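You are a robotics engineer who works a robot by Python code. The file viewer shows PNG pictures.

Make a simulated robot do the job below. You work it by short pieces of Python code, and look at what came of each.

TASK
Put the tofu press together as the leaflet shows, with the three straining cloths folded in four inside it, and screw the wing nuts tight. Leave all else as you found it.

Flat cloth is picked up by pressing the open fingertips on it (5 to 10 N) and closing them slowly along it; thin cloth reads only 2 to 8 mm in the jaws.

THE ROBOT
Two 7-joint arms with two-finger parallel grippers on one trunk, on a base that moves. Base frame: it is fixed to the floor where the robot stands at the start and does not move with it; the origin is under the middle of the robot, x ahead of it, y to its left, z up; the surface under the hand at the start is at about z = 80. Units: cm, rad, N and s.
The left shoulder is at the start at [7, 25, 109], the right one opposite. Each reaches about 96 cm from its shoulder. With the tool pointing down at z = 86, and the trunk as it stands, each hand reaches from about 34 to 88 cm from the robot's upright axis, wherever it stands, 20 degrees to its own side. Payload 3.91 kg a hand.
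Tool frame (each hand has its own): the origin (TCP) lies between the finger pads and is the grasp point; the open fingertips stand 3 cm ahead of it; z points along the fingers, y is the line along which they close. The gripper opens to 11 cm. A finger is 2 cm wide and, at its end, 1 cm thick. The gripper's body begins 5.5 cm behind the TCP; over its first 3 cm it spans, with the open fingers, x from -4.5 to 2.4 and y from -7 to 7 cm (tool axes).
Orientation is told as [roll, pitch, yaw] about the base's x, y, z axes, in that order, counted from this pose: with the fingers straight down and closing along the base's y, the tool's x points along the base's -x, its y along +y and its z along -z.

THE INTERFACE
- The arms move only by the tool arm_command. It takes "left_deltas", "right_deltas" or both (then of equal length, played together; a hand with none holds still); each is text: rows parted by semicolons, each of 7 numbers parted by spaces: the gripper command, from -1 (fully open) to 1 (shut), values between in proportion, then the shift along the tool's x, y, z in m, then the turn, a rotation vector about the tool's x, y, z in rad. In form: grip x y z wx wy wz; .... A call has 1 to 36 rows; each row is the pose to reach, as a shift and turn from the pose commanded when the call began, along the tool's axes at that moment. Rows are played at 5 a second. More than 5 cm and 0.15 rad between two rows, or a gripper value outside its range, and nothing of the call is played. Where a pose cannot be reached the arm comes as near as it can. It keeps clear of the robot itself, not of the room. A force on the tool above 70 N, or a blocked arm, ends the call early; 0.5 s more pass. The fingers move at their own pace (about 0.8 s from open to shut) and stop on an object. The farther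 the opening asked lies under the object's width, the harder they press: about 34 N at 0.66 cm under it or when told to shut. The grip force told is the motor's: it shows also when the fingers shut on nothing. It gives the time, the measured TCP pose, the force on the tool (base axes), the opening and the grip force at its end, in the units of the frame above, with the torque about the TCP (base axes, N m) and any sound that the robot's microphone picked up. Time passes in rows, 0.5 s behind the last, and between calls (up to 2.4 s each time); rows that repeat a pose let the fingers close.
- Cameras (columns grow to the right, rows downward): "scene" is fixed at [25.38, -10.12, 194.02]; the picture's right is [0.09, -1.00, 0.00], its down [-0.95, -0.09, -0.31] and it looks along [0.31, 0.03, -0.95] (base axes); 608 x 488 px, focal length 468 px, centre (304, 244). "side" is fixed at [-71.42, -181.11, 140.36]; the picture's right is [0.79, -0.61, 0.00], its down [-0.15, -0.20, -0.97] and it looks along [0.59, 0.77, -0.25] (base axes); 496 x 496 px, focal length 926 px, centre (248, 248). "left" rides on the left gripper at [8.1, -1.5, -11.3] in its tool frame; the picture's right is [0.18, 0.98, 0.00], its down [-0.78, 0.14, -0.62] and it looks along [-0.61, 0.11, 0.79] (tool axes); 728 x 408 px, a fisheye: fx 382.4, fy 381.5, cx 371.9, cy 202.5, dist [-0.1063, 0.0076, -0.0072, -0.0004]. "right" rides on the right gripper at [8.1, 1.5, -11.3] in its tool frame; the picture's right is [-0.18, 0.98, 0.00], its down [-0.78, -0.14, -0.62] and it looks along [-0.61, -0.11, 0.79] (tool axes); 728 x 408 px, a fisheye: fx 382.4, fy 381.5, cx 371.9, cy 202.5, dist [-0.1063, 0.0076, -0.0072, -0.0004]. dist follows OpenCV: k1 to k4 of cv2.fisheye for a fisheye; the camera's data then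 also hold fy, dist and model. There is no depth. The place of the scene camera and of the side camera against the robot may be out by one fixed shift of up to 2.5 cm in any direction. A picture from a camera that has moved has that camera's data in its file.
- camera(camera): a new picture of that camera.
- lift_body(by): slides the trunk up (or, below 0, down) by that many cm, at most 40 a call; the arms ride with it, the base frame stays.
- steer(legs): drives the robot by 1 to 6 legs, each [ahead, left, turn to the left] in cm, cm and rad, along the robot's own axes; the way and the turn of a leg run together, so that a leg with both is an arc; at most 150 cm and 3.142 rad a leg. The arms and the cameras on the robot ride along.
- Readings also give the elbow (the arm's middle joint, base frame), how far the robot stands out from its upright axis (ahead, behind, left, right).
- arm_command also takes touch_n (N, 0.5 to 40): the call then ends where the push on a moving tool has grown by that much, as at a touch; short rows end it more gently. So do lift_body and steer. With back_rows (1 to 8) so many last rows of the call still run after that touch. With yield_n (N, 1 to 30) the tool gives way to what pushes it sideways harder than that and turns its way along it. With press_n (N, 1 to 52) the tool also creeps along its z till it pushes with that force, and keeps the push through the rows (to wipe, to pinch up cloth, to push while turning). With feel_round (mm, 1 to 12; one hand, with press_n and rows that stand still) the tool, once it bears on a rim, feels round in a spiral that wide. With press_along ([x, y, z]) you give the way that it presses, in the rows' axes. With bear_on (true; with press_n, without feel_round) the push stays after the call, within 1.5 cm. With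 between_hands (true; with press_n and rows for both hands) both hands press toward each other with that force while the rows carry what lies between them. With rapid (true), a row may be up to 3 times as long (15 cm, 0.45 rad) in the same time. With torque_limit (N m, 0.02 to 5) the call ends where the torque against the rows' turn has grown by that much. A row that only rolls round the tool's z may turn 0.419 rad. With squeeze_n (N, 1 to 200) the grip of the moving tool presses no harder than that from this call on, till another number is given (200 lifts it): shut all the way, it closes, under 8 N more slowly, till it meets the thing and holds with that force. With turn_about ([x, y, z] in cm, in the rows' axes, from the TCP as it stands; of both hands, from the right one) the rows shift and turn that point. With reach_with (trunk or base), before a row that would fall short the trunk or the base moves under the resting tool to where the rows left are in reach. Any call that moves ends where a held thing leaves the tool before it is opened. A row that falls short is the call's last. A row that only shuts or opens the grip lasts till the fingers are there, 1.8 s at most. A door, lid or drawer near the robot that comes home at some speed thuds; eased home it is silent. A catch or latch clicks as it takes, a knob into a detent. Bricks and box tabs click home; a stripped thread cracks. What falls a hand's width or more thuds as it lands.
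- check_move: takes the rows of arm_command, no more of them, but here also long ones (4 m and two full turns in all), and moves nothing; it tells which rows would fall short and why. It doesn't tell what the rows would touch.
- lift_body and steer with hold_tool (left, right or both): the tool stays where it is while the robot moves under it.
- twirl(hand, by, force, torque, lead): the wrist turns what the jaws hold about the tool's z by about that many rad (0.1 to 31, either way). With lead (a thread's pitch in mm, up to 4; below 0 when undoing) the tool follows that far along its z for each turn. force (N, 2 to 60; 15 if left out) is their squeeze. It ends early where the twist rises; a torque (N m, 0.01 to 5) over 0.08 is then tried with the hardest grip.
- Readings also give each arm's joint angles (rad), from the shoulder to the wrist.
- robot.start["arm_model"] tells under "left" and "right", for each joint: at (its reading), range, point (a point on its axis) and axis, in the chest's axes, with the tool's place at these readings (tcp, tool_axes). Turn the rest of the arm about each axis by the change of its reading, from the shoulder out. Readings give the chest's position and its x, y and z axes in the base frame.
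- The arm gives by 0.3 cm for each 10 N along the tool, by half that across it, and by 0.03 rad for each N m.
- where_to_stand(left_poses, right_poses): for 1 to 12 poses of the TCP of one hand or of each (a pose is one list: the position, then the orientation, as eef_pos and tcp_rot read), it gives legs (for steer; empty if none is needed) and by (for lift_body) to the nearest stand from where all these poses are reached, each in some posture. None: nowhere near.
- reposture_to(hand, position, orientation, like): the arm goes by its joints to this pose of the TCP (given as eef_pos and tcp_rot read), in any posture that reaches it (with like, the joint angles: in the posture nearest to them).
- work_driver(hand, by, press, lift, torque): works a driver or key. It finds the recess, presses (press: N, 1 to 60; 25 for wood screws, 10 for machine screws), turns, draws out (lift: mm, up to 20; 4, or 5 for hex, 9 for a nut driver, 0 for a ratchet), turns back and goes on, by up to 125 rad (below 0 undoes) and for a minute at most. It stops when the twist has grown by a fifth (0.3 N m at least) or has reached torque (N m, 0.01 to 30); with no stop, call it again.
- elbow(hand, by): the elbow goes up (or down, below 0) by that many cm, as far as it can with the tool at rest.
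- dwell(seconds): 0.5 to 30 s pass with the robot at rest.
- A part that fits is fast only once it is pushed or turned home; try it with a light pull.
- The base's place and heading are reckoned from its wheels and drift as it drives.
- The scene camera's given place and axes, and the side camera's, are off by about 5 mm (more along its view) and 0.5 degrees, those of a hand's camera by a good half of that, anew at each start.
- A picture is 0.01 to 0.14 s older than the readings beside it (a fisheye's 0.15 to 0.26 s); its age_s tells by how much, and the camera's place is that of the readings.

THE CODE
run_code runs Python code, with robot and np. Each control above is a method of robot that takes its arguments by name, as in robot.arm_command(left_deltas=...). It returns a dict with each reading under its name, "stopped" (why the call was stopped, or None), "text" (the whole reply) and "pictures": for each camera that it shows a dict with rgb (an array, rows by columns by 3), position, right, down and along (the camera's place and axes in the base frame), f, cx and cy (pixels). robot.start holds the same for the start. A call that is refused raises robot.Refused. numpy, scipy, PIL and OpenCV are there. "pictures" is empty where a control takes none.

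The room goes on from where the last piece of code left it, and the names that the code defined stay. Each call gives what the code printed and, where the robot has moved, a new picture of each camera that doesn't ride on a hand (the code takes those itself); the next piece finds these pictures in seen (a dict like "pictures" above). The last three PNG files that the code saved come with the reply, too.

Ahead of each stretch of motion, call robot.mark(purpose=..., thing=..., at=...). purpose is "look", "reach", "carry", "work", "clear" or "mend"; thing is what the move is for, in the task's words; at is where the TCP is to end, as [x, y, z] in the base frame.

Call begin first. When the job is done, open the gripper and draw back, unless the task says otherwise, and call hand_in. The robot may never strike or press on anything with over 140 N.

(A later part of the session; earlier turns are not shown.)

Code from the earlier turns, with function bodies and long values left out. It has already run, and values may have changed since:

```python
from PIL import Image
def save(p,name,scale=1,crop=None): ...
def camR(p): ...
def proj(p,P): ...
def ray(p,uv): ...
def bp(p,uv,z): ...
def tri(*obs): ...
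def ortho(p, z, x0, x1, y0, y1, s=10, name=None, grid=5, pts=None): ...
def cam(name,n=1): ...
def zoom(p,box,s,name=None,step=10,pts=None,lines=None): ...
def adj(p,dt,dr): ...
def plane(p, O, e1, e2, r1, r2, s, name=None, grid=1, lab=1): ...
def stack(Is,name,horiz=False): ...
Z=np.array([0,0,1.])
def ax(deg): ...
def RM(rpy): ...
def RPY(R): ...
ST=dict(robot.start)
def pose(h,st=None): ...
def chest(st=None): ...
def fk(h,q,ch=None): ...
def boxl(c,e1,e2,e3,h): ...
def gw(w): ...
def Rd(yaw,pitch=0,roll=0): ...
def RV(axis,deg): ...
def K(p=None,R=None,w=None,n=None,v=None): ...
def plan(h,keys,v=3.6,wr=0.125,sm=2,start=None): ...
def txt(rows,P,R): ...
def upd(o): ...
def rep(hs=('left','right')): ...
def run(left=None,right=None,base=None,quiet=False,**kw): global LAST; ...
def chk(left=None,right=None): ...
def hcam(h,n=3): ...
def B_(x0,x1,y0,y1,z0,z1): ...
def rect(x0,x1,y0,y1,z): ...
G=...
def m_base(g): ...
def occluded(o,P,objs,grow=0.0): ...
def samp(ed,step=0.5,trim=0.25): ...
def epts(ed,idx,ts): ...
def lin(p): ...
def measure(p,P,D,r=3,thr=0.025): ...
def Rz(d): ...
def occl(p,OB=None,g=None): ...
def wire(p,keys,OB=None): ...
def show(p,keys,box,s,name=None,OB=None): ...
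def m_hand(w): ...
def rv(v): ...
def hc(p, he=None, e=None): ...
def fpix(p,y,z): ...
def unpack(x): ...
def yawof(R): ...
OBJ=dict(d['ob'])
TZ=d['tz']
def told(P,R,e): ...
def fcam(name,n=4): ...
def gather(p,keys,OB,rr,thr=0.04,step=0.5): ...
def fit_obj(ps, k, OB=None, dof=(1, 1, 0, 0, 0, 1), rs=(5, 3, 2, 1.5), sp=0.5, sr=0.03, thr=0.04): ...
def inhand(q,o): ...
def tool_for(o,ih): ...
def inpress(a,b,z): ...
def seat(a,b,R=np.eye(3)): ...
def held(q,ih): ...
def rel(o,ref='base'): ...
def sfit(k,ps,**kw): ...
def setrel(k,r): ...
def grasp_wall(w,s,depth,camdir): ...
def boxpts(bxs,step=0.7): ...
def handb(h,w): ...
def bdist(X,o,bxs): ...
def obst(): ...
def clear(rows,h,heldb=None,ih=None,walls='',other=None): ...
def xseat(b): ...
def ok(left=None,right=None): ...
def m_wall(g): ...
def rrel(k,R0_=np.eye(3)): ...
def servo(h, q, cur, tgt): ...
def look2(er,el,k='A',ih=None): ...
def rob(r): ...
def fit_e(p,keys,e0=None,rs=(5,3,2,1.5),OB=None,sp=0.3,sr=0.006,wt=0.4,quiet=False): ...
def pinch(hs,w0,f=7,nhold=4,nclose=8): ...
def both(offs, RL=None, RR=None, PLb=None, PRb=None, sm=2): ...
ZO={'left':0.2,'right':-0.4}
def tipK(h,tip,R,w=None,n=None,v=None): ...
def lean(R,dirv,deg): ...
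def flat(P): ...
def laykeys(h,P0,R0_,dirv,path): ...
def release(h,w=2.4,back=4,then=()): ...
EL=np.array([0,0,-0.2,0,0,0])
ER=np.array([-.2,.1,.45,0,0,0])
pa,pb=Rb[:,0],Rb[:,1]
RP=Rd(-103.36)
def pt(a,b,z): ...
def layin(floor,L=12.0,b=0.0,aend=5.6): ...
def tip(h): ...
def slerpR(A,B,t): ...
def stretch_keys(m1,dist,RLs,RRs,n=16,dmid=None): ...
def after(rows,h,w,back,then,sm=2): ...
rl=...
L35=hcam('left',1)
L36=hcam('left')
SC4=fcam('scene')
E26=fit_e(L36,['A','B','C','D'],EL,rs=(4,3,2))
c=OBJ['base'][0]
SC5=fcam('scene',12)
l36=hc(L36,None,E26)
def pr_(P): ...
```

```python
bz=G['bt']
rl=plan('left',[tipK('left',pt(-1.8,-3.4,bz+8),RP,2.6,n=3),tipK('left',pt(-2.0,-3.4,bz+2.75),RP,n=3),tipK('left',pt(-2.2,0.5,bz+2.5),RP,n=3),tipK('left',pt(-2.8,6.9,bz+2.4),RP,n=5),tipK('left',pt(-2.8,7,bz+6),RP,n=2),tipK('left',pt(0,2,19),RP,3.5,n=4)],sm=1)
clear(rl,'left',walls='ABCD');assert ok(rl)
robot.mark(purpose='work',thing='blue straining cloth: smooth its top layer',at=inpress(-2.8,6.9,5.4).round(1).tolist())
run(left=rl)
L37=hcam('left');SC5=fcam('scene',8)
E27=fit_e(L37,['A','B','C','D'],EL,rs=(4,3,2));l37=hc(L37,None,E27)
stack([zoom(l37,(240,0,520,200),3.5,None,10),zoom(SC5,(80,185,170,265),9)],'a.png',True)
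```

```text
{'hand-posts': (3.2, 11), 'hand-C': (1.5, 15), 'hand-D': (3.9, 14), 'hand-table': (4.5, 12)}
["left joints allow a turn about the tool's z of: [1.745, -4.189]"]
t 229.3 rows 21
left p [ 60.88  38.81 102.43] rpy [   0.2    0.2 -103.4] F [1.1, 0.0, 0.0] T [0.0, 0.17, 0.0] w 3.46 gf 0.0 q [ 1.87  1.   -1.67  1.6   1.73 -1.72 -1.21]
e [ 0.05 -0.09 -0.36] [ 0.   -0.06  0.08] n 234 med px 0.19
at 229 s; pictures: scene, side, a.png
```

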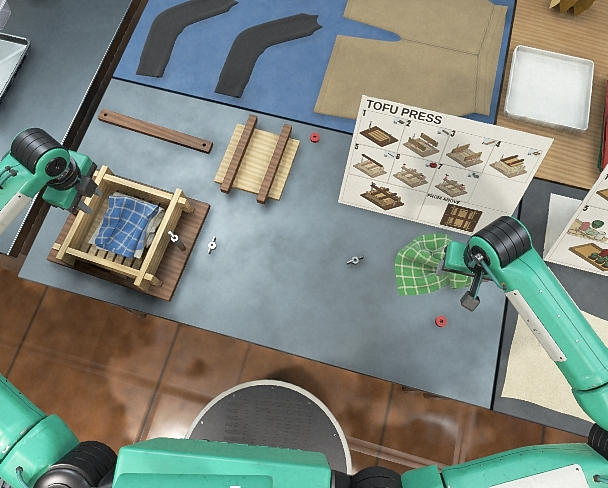

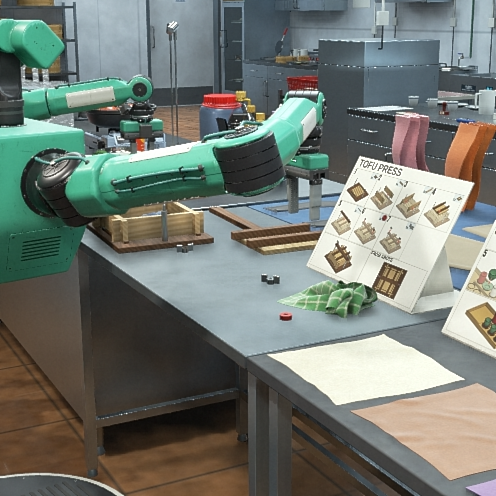

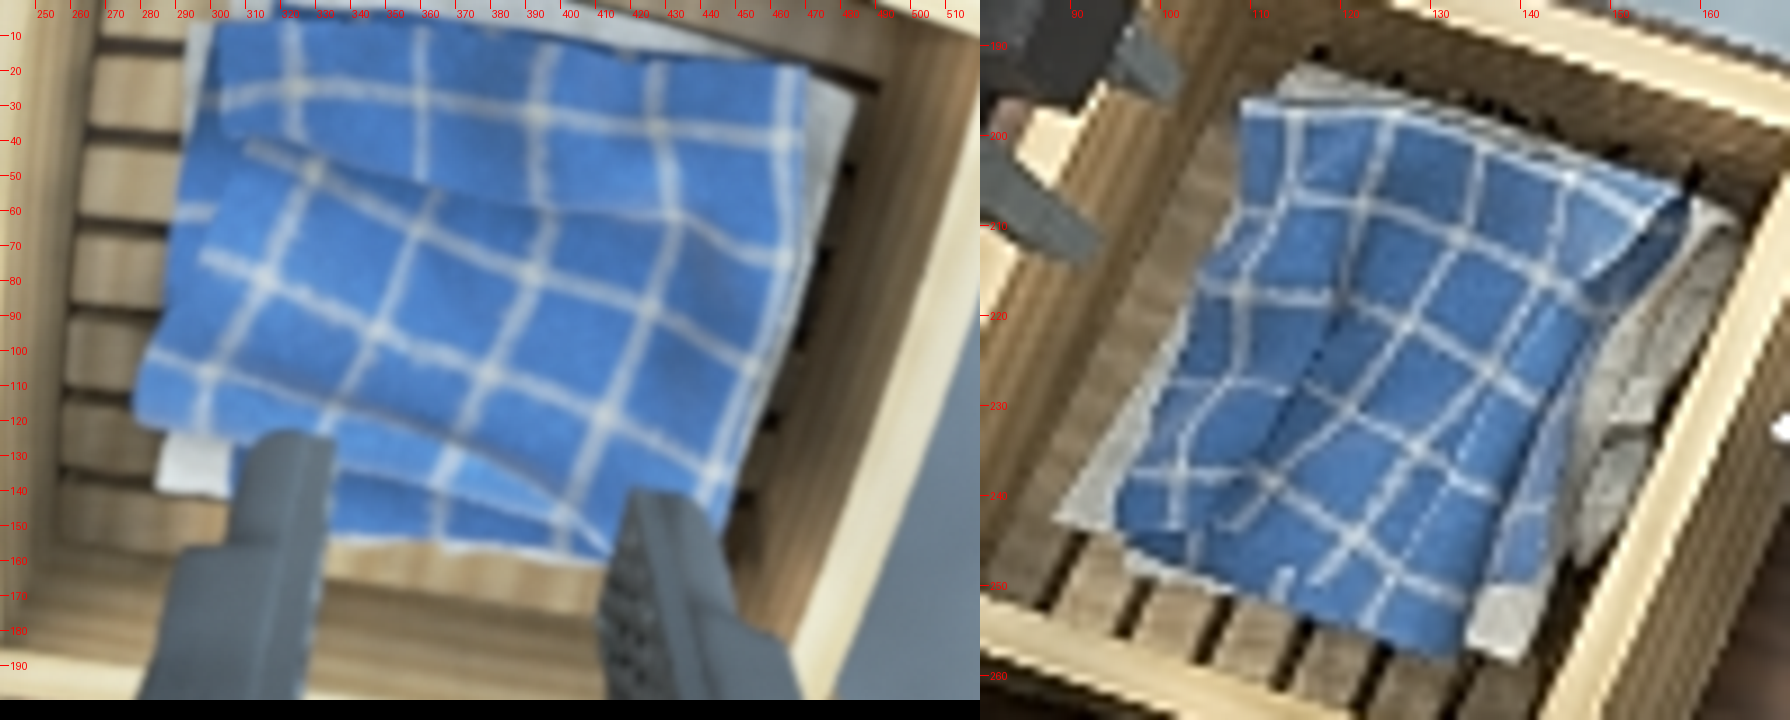

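```python
R22=hcam('right',4); S=fcam('scene',4); SD=fcam('side',4)
Image.fromarray(np.asarray(R22['rgb']).astype(np.uint8)).resize((1456,816),Image.BICUBIC).save('a.png')
ortho(R22,TZ+0.6,42,72,-58,-26,s=32,name='b.png',grid=2)
Image.fromarray(np.asarray(S['rgb']).astype(np.uint8)).resize((1216,976),Image.BICUBIC).save('c.png')
print(tip('left'),tip('right'),ZO)
```

```text
[60.89 38.82 18.95] [ 50.93 -40.92  20.1 ] {'left': 0.2, 'right': -0.4}
at 229 s; pictures: a.png, b.png, c.png
```

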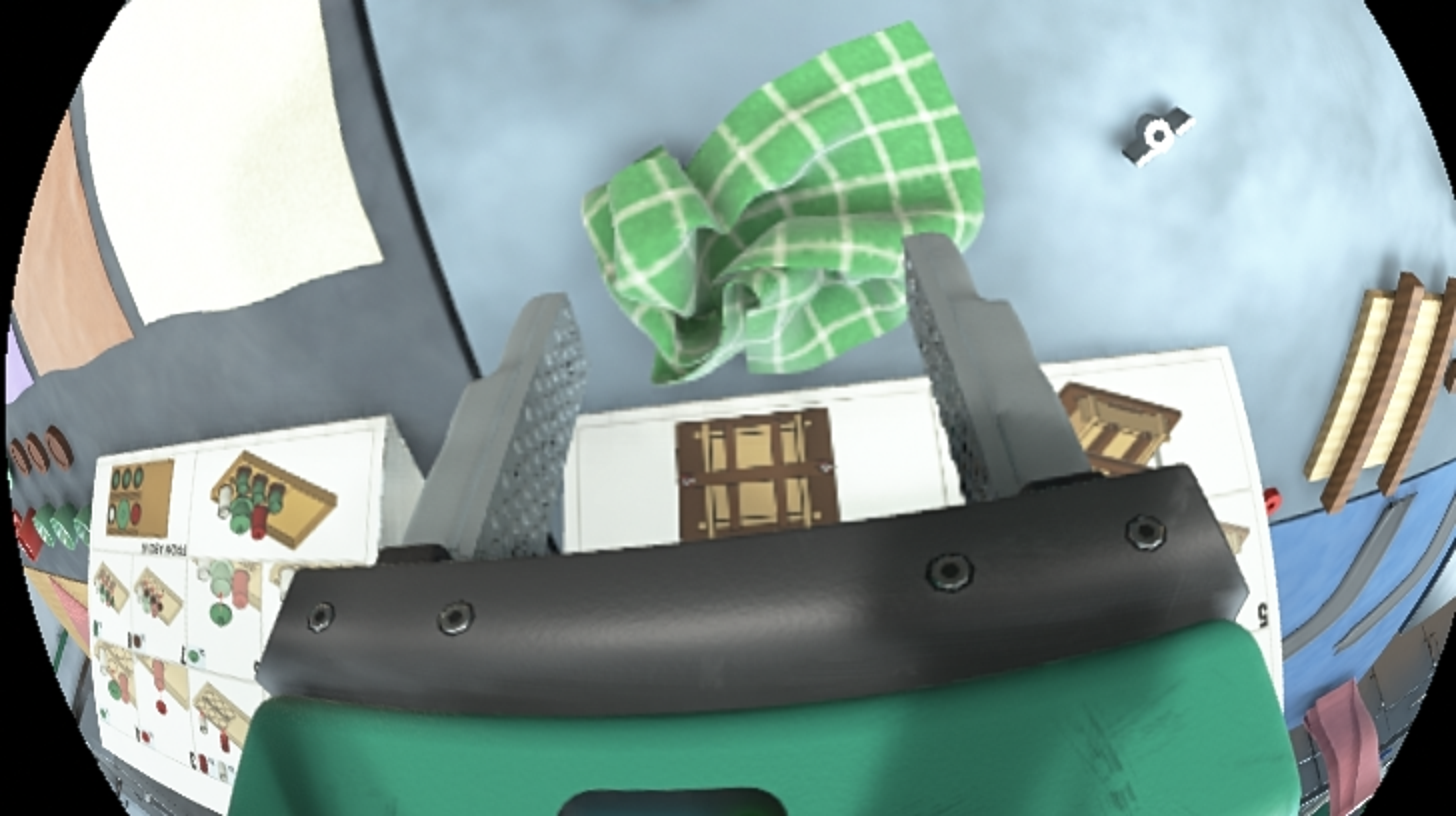

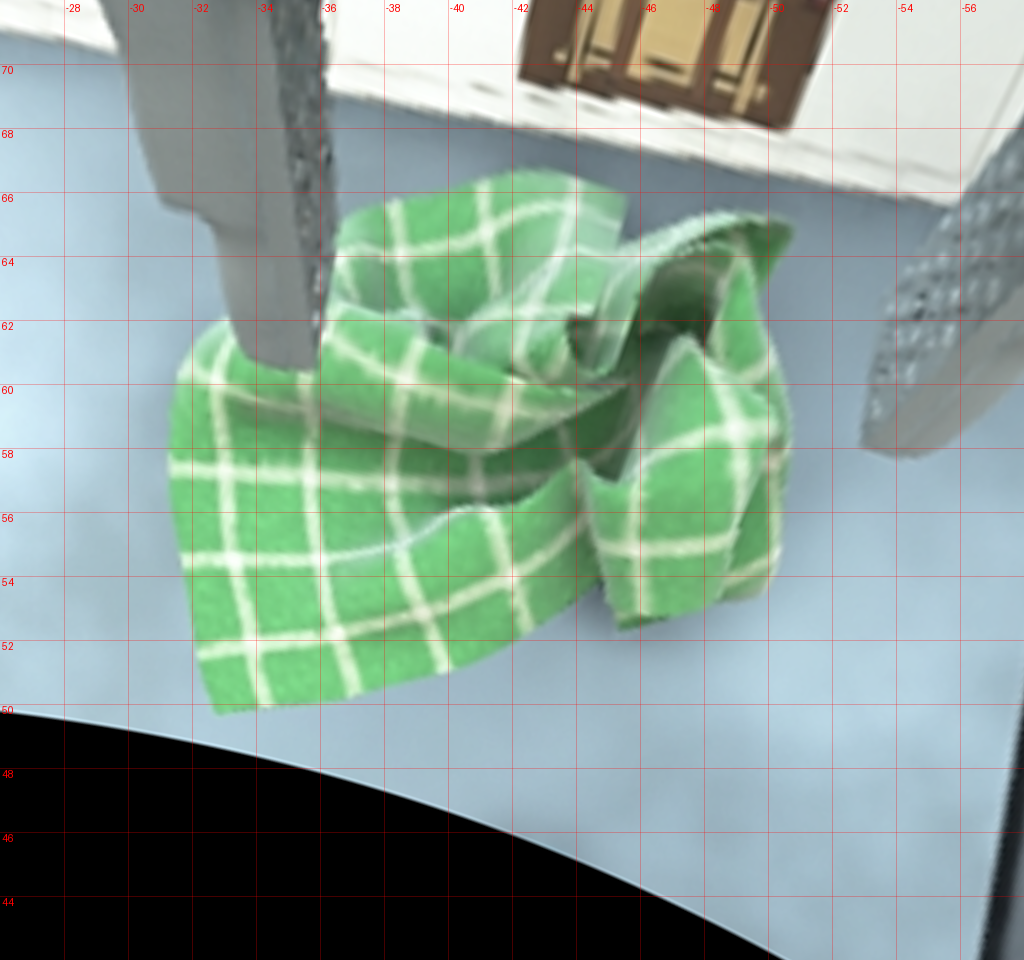

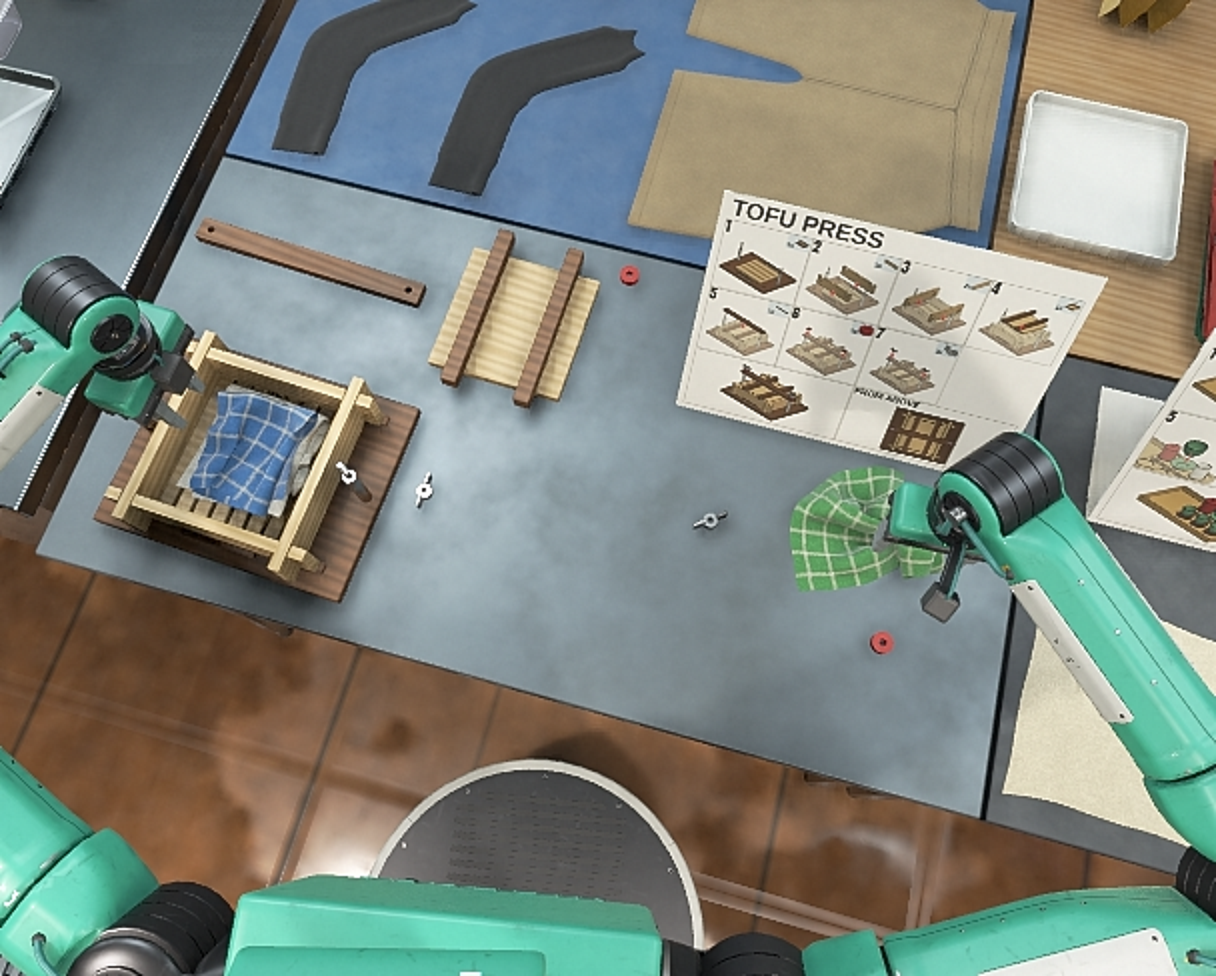

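```python
np.set_printoptions(precision=2,suppress=True)
for n in ['RLs','RRs','ca','cb','pa','pb']:
    print(n,globals().get(n))
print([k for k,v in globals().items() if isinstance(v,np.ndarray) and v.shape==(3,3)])
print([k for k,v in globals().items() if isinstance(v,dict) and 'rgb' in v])
for h in ('left','right'): print(h,ST[h+'_joint angles'])
print({k:v['range'] for k,v in robot.start['arm_model']['right'].items() if isinstance(v,dict) and 'range' in v} if isinstance(robot.start['arm_model']['right'],dict) else robot.start['arm_model']['right'])
print(robot.start['arm_model']['right'])
```

```text
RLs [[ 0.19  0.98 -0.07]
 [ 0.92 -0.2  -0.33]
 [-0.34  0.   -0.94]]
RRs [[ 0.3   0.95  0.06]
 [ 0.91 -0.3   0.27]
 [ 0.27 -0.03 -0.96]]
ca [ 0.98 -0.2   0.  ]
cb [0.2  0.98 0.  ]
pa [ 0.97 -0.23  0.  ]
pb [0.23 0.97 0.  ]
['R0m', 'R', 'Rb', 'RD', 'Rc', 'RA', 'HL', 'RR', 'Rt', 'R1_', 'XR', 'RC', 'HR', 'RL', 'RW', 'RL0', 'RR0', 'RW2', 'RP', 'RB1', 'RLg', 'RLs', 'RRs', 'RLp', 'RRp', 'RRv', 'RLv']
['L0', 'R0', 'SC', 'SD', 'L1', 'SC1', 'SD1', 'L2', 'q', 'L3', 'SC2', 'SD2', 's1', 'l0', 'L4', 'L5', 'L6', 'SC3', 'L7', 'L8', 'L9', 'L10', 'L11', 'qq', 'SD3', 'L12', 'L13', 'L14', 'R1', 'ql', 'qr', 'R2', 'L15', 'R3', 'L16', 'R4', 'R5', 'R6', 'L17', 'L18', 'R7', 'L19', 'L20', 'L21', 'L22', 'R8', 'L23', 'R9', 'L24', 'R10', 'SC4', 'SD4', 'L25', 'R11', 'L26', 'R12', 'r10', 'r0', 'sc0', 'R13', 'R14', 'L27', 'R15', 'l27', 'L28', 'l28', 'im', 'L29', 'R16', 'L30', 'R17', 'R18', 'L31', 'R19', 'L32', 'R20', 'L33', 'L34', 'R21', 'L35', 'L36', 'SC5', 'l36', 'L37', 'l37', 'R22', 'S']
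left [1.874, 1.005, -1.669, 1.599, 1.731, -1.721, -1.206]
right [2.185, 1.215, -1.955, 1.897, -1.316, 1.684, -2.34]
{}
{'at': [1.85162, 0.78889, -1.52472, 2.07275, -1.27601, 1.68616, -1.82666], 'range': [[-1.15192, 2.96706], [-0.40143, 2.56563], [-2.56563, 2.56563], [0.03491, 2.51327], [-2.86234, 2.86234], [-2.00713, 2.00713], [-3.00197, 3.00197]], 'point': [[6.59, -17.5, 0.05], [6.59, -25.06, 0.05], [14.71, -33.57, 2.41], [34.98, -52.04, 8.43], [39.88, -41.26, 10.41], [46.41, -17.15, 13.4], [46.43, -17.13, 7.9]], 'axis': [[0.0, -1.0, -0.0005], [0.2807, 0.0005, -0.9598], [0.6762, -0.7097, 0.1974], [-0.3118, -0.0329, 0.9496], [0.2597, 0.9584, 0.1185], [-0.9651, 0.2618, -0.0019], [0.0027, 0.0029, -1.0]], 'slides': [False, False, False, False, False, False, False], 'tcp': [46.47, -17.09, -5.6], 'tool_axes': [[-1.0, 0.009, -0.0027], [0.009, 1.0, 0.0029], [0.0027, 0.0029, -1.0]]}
at 229 s; pictures: none, as the robot has not moved
```

```python
RG=Rd(-80)
pg=np.array([53.3,-33.66,0.])
rows=plan('right',[tipK('right',pg+Z*6,RG,3.6,n=9),tipK('right',pg+Z*0.8,RG,3.6,v=2.2)])
print(len(rows),ok(right=rows))
robot.mark(purpose='reach',thing='green straining cloth',at=[float(v) for v in rows[-1][0]])
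run(right=rows)
R23=hcam('right',4)
Image.fromarray(np.asarray(R23['rgb']).astype(np.uint8)).resize((1456,816),Image.BICUBIC).save('a.png')
ortho(hc(R23,None,ER) if False else R23,TZ+0.15,44,62,-42,-24,s=45,name='b.png',grid=1)
print(tip('right'))
```

```text
14 True
["right joints allow a turn about the tool's z of: [3.84, -2.094]"]
t 233.1 rows 14
right p [ 53.37 -33.74  83.67] rpy [  0.    0.2 -79.7] F [0.3, 0.1, -0.1] T [-0.01, 0.04, 0.0] w 3.8 gf 0.1 q [ 1.87  1.04 -2.12  1.93 -1.52  1.25 -0.91]
[ 53.37 -33.73   0.79]
at 233 s; pictures: scene, side, a.png, b.png
```

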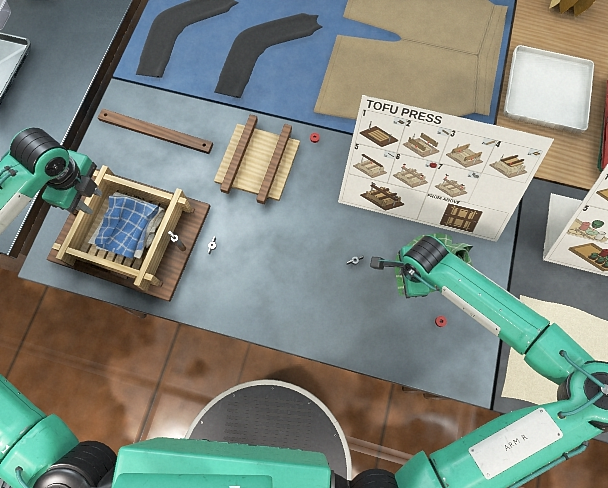

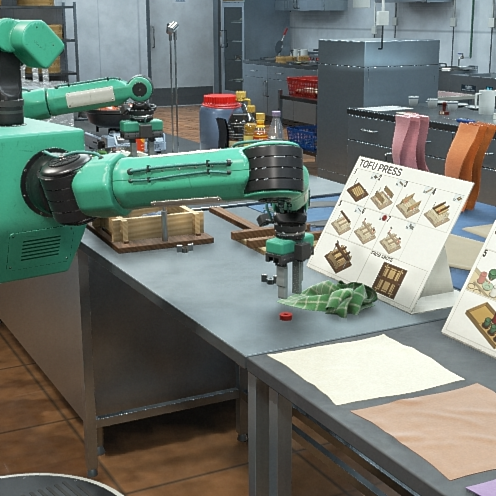

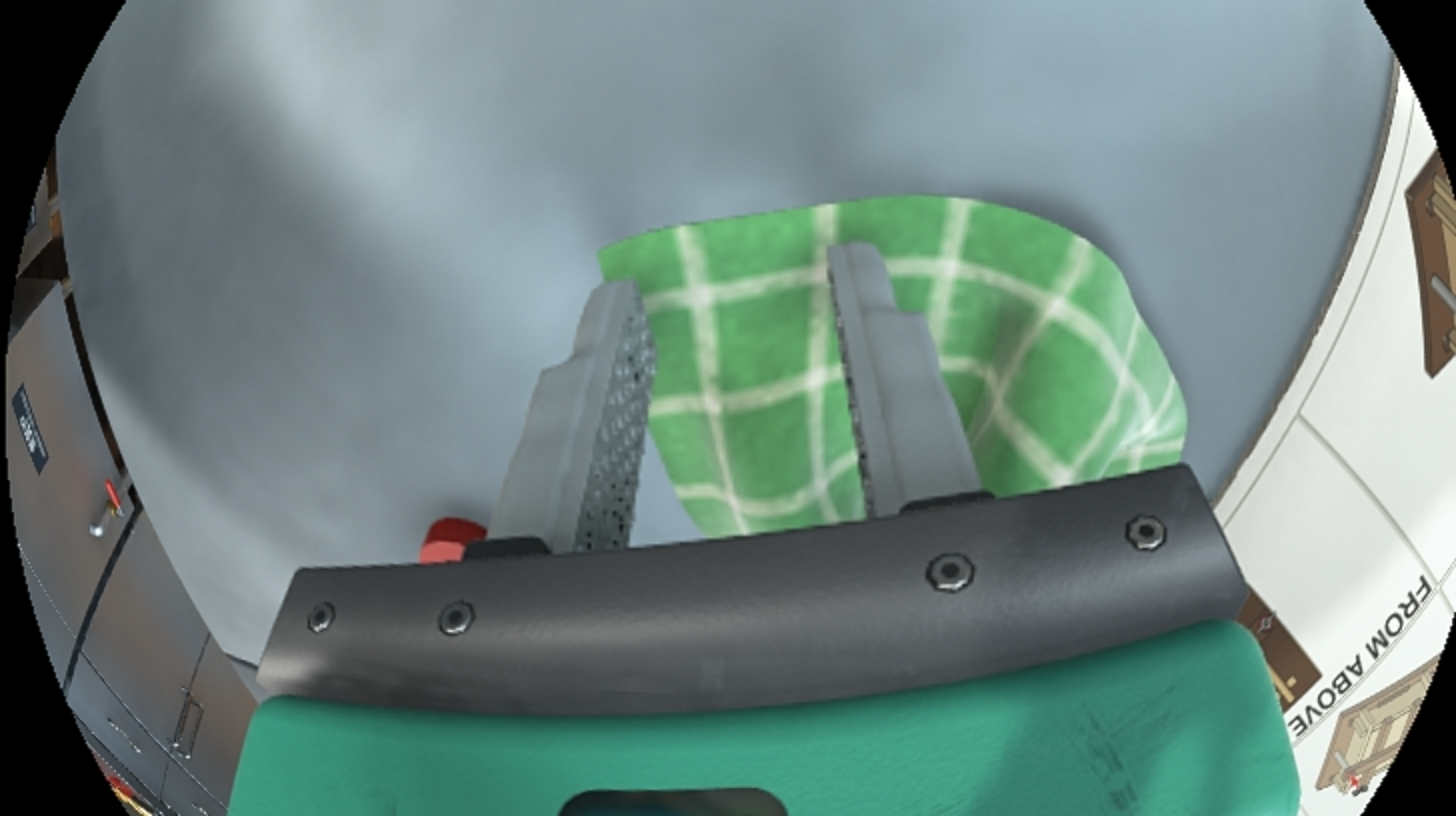

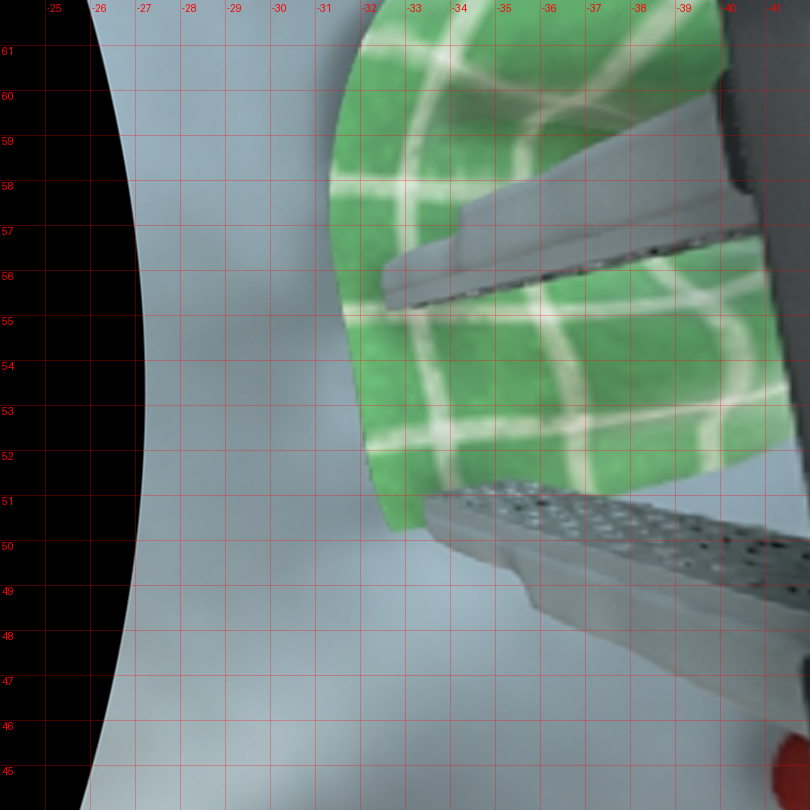

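```python
robot.mark(purpose='reach',thing='green straining cloth',at=[53.4,-33.7,82.9])
pinch(['right'],3.7,7,4,8)
R24=hcam('right',3)
Image.fromarray(np.asarray(R24['rgb']).astype(np.uint8)).resize((1456,816),Image.BICUBIC).save('a.png')
print(tip('right'))
```

```text
["right joints allow a turn about the tool's z of: [3.84, -2.094]"]
t 237.8 rows 14
right p [ 53.36 -33.7   82.78] rpy [  0.3  -0.1 -79.7] F [1.5, -0.7, 8.7] T [-0.07, 0.05, 0.0] w 0.2 gf 34.0 q [ 1.85  1.04 -2.12  1.93 -1.55  1.23 -0.9 ]
[ 53.38 -33.7   -0.1 ]
at 238 s; pictures: scene, side, a.png
```

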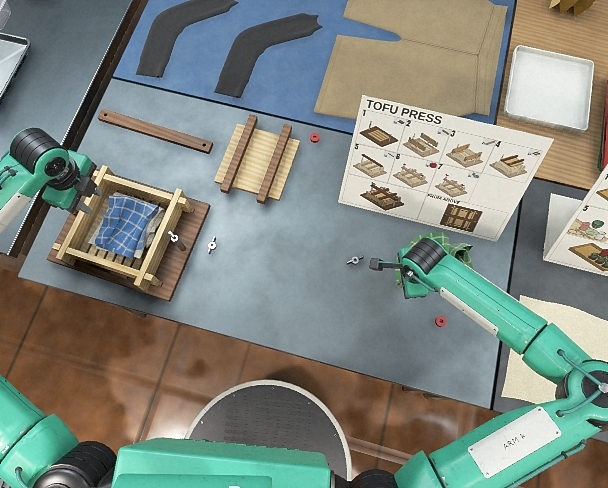

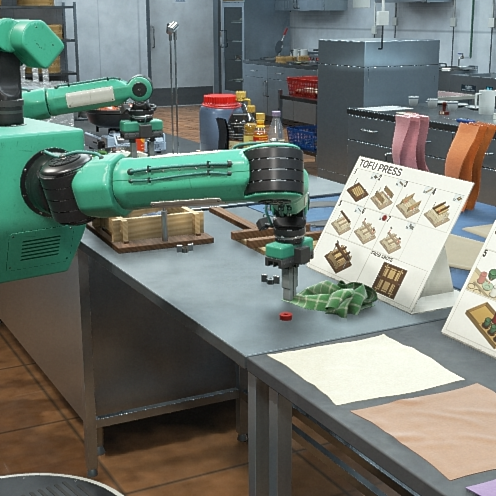

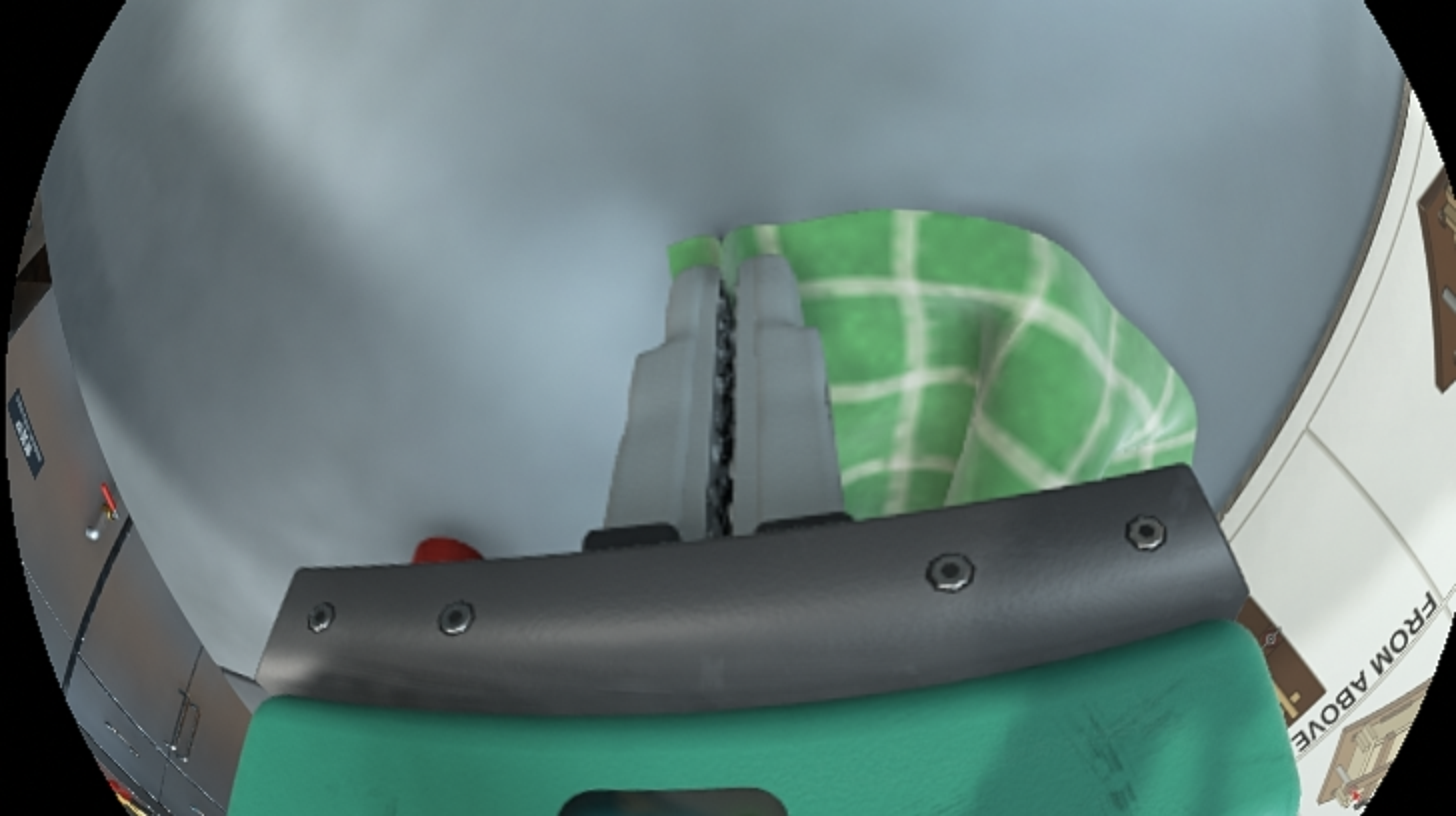

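```python
rr=plan('right',[tipK('right',[53.8,-34.5,10],RG,v=2.6),tipK('right',[54,-34,32],Rd(-55),v=3.6),tipK('right',[53,-26,40],Rd(-35),v=3.2),tipK('right',[52,-9,41],Rd(-12),v=2.4)],sm=3)
RLa=lean(Rd(-96),np.array([0.1,0.995,0]),55)
ll=plan('left',[K(n=8),K([55,30,105],lean(Rd(-99),np.array([0.1,0.995,0]),25),n=6),K([51,16,104],RLa,4.5,n=8)])
print(len(rr),len(ll),ok(ll,rr));clear(ll,'left',walls='ABCD',other=rr)
robot.mark(purpose='work',thing='green straining cloth',at=[float(v) for v in rr[-1][0]])
run(left=ll,right=rr)
L38=hcam('left',3);R25=hcam('right',3);S=fcam('scene',3);SD=fcam('side',3)
Image.fromarray(np.asarray(L38['rgb']).astype(np.uint8)).rotate(180).resize((1456,816),Image.BICUBIC).save('a.png')
Image.fromarray(np.asarray(R25['rgb']).astype(np.uint8)).resize((1456,816),Image.BICUBIC).save('b.png')
zoom(SD,(130,90,290,290),5,'c.png',20)
```

```text
24 24 True
{}
["left joints allow a turn about the tool's z of: [2.269, -4.363]", "right joints allow a turn about the tool's z of: [5.236, -1.222]"]
t 243.9 rows 24
left p [ 51.07  15.9  104.01] rpy [ -0.1 -55.1 -95.7] F [0.7, -0.1, -0.1] T [0.01, 0.05, -0.09] w 4.5 gf 0.1 q [ 1.62  1.06 -1.46  1.97  2.37 -1.03 -0.93]
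right p [ 52.21  -9.1  123.51] rpy [  0.1   0.4 -12.5] F [0.4, -0.1, -0.3] T [0.01, 0.06, -0.02] w 0.2 gf 33.8 q [ 2.28  0.46 -1.66  1.53 -0.93  1.81 -1.8 ]
at 246 s; pictures: scene, side, a.png, b.png, c.png
```

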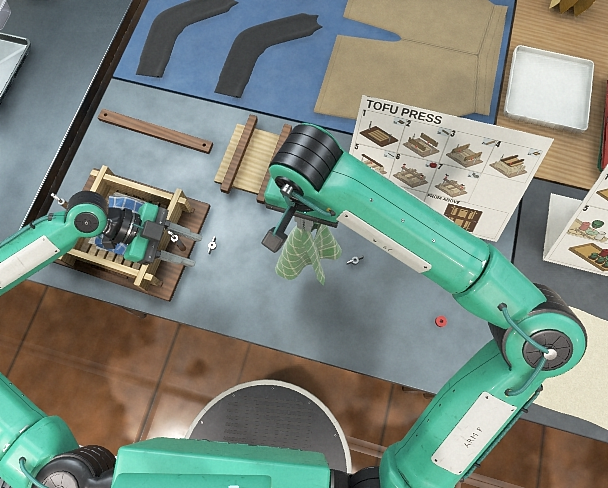

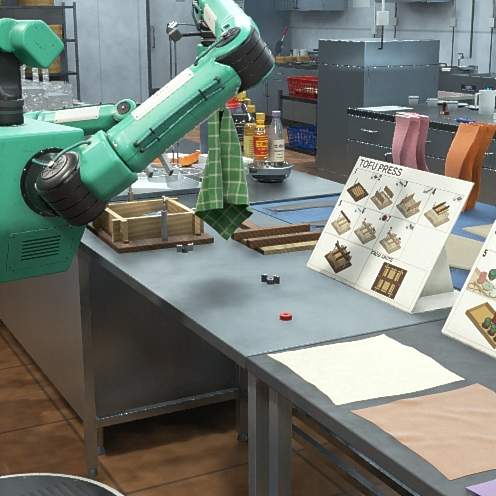

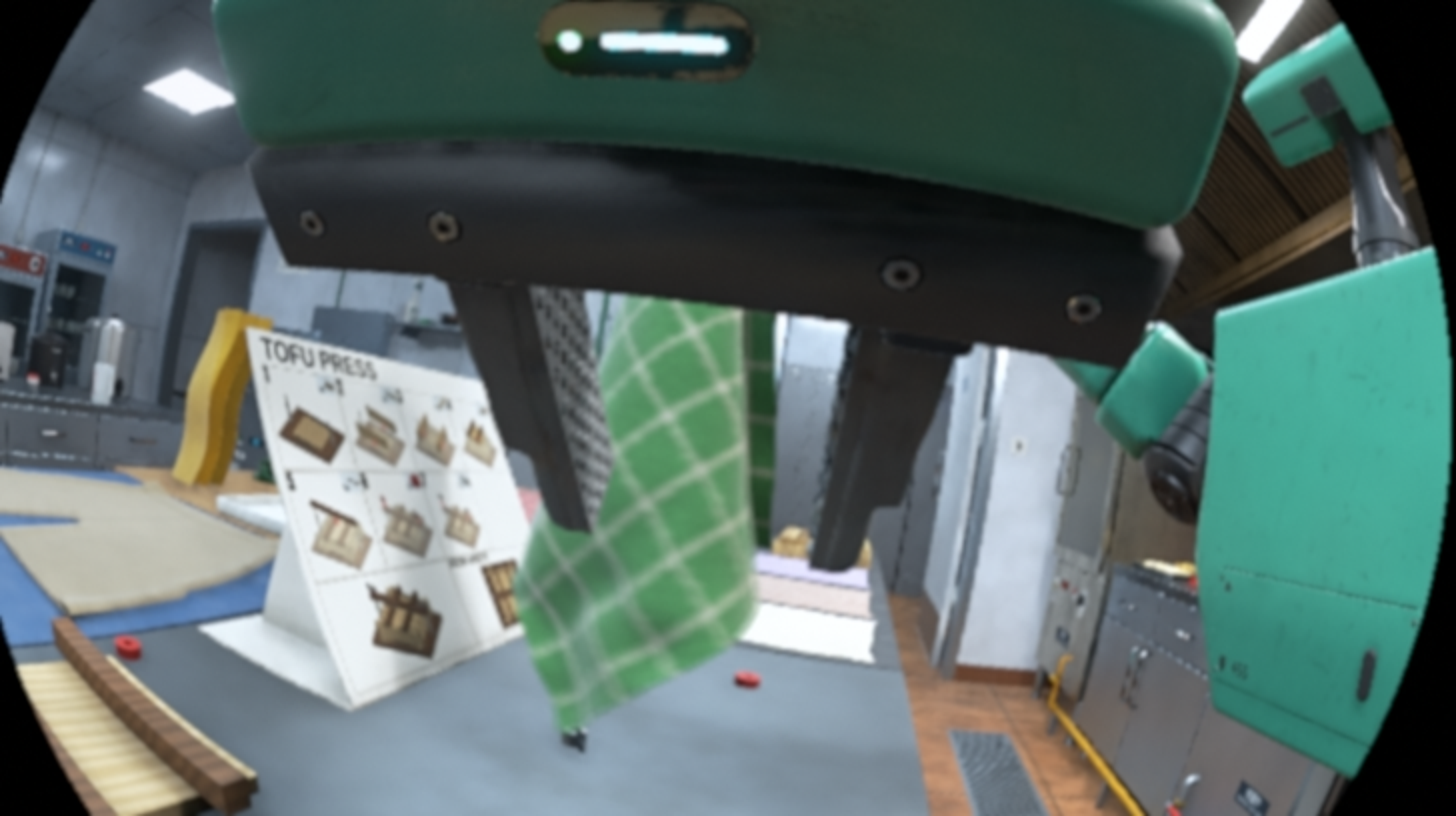

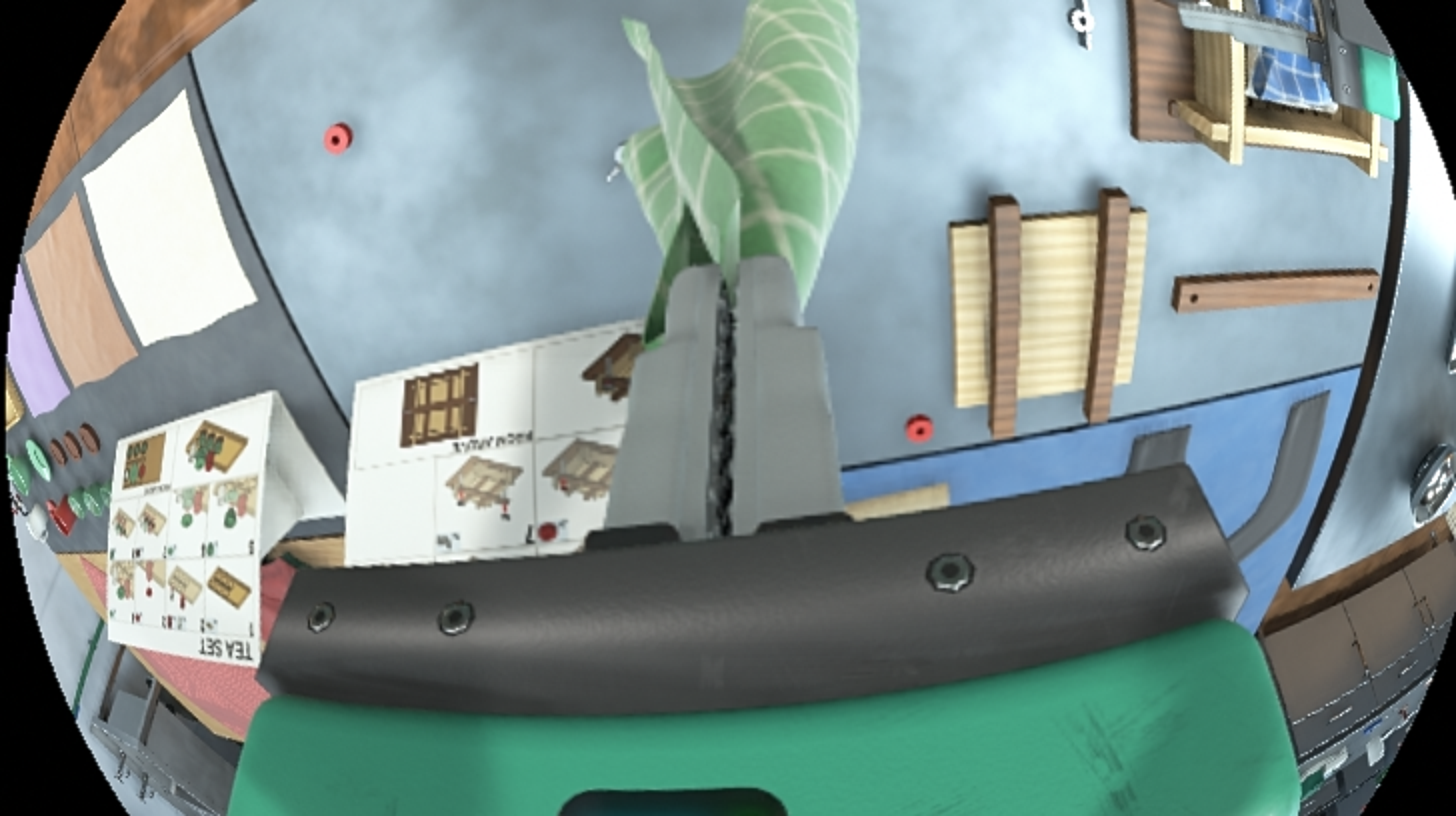

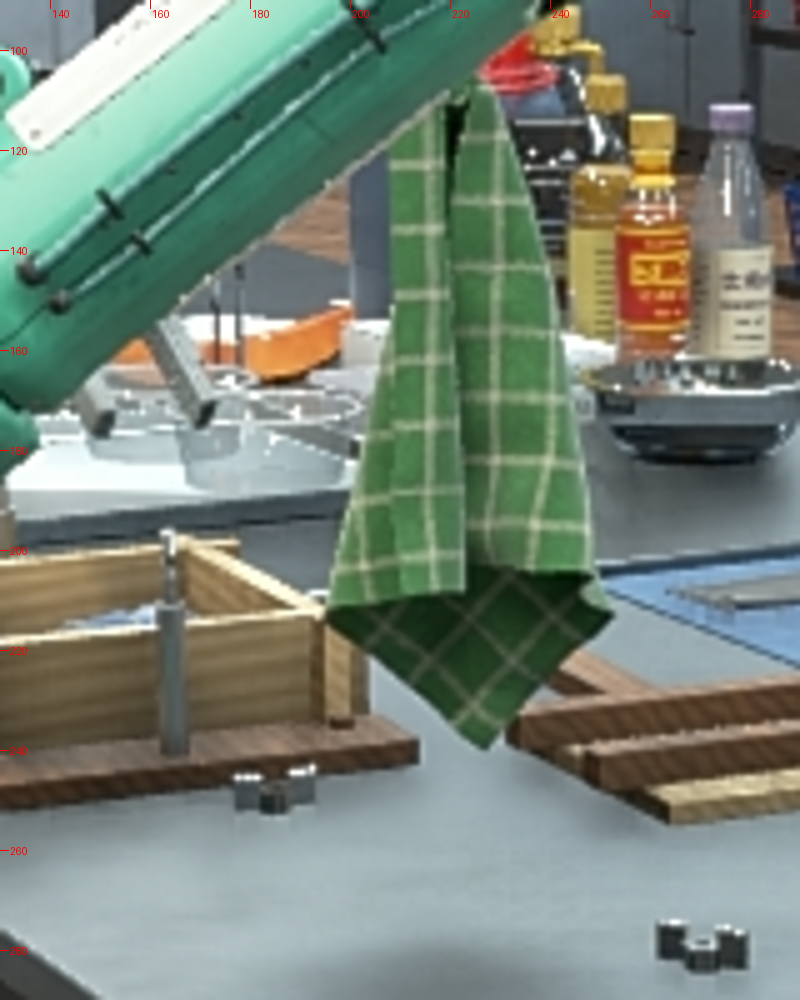

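```python
R25=hcam('right',3);S=fcam('scene',4);SD=fcam('side',4);L38=hcam('left',3)
zoom(S,(260,210,360,300),9,'a.png',10)
zoom(R25,(270,0,460,190),5,'b.png',10)
zoom(SD,(180,100,270,250),7,'c.png',10)
```

```text
at 246 s; pictures: a.png, b.png, c.png
```

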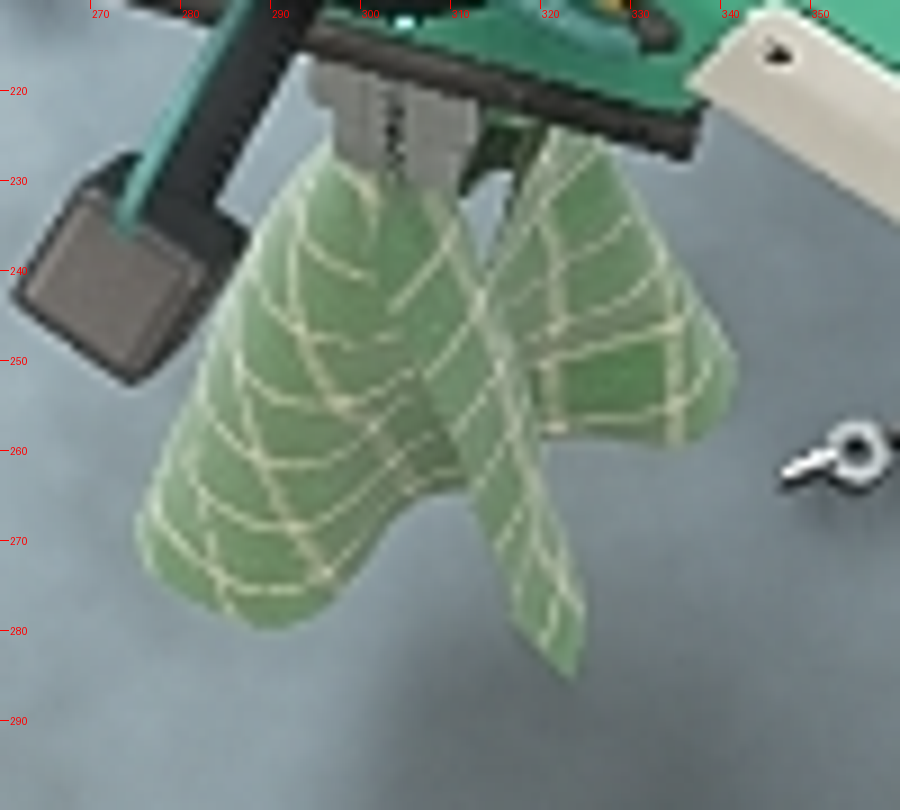

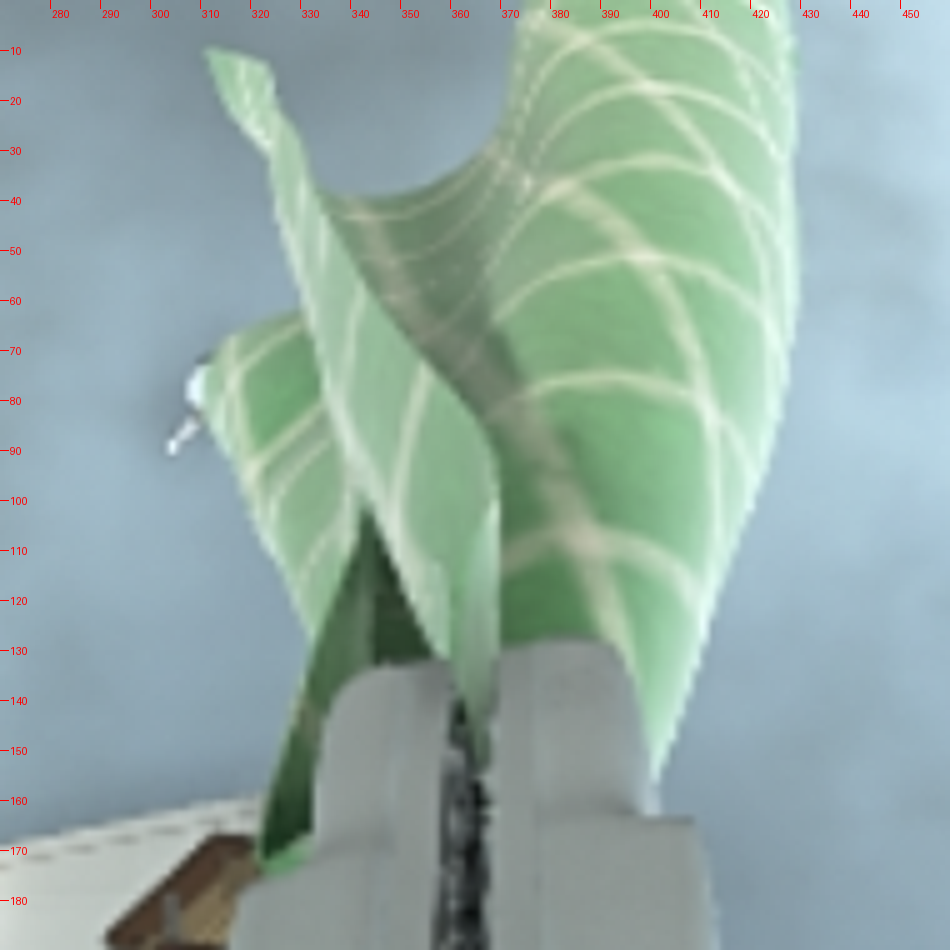

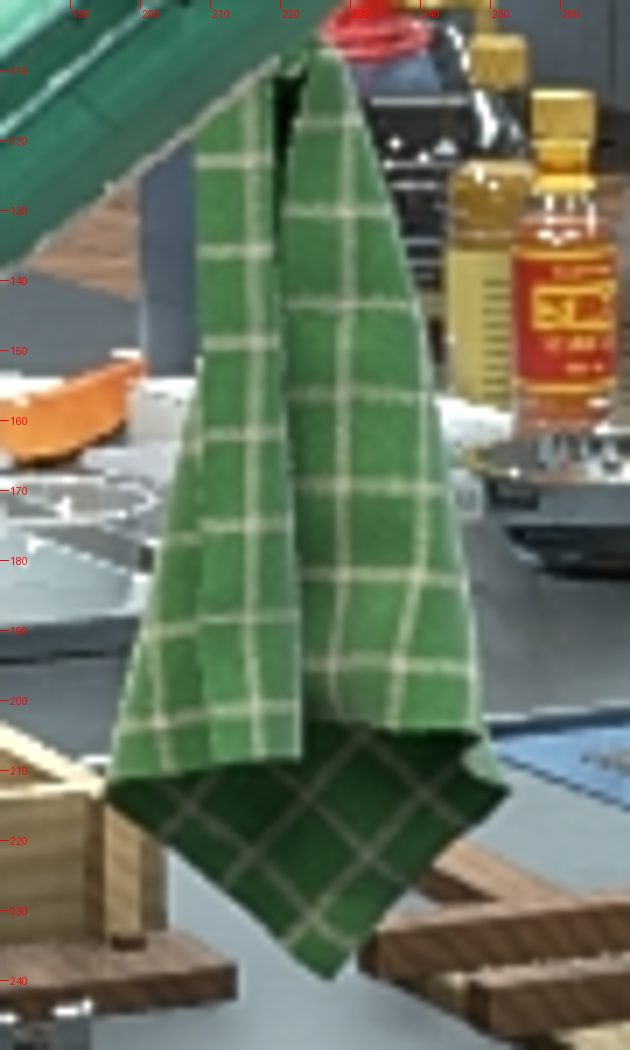

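```python
r25=hc(R25,None,ER)
C1,e=tri((S,(323.5,285.5)),(r25,(311,10)),(SD,(222.8,208.3)));print(C1,e)
print(tri((S,(323.5,285.5)),(SD,(222.8,208.3))),tri((r25,(311,10)),(SD,(222.8,208.3))))
zb=C1[2]
for uv in [(323.5,285.5),(319.5,281.5),(317,278),(314,271),(312,264.5),(306,265),(297,277),(290,280),(275,270)]: print(uv,bp(S,uv,zb))
for uv in [(311,10),(316,22),(323,30),(333,39),(345,40),(369,28)]: print(uv,bp(r25,uv,zb))
print(pose('right')[0],ST['right_joint angles'])
```

```text
[ 47.73 -13.79  97.95] [0.85, 0.93, 1.77]
(array([ 48.13, -14.04,  98.01]), [1.31, 1.31]) (array([ 48.07, -14.02,  98.05]), [1.35, 1.35])
(323.5, 285.5) [ 47.01 -13.32  97.95]
(319.5, 281.5) [ 47.8  -12.41  97.95]
(317, 278) [ 48.51 -11.82  97.95]
(314, 271) [ 49.99 -11.06  97.95]
(312, 264.5) [ 51.39 -10.51  97.95]
(306, 265) [51.16 -9.24 97.95]
(297, 277) [48.36 -7.56 97.95]
(290, 280) [47.58 -6.14 97.95]
(275, 270) [49.48 -2.73 97.95]
(311, 10) [ 46.96 -13.25  97.95]
(316, 22) [ 48.37 -13.35  97.95]
(323, 30) [ 49.47 -13.09  97.95]
(333, 39) [ 50.79 -12.6   97.95]
(345, 40) [ 51.38 -11.57  97.95]
(369, 28) [51.13 -8.91 97.95]
[ 52.21  -9.1  123.51] [2.279, 0.456, -1.662, 1.532, -0.93, 1.808, -1.796]
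at 246 s; pictures: none, as the robot has not moved
```

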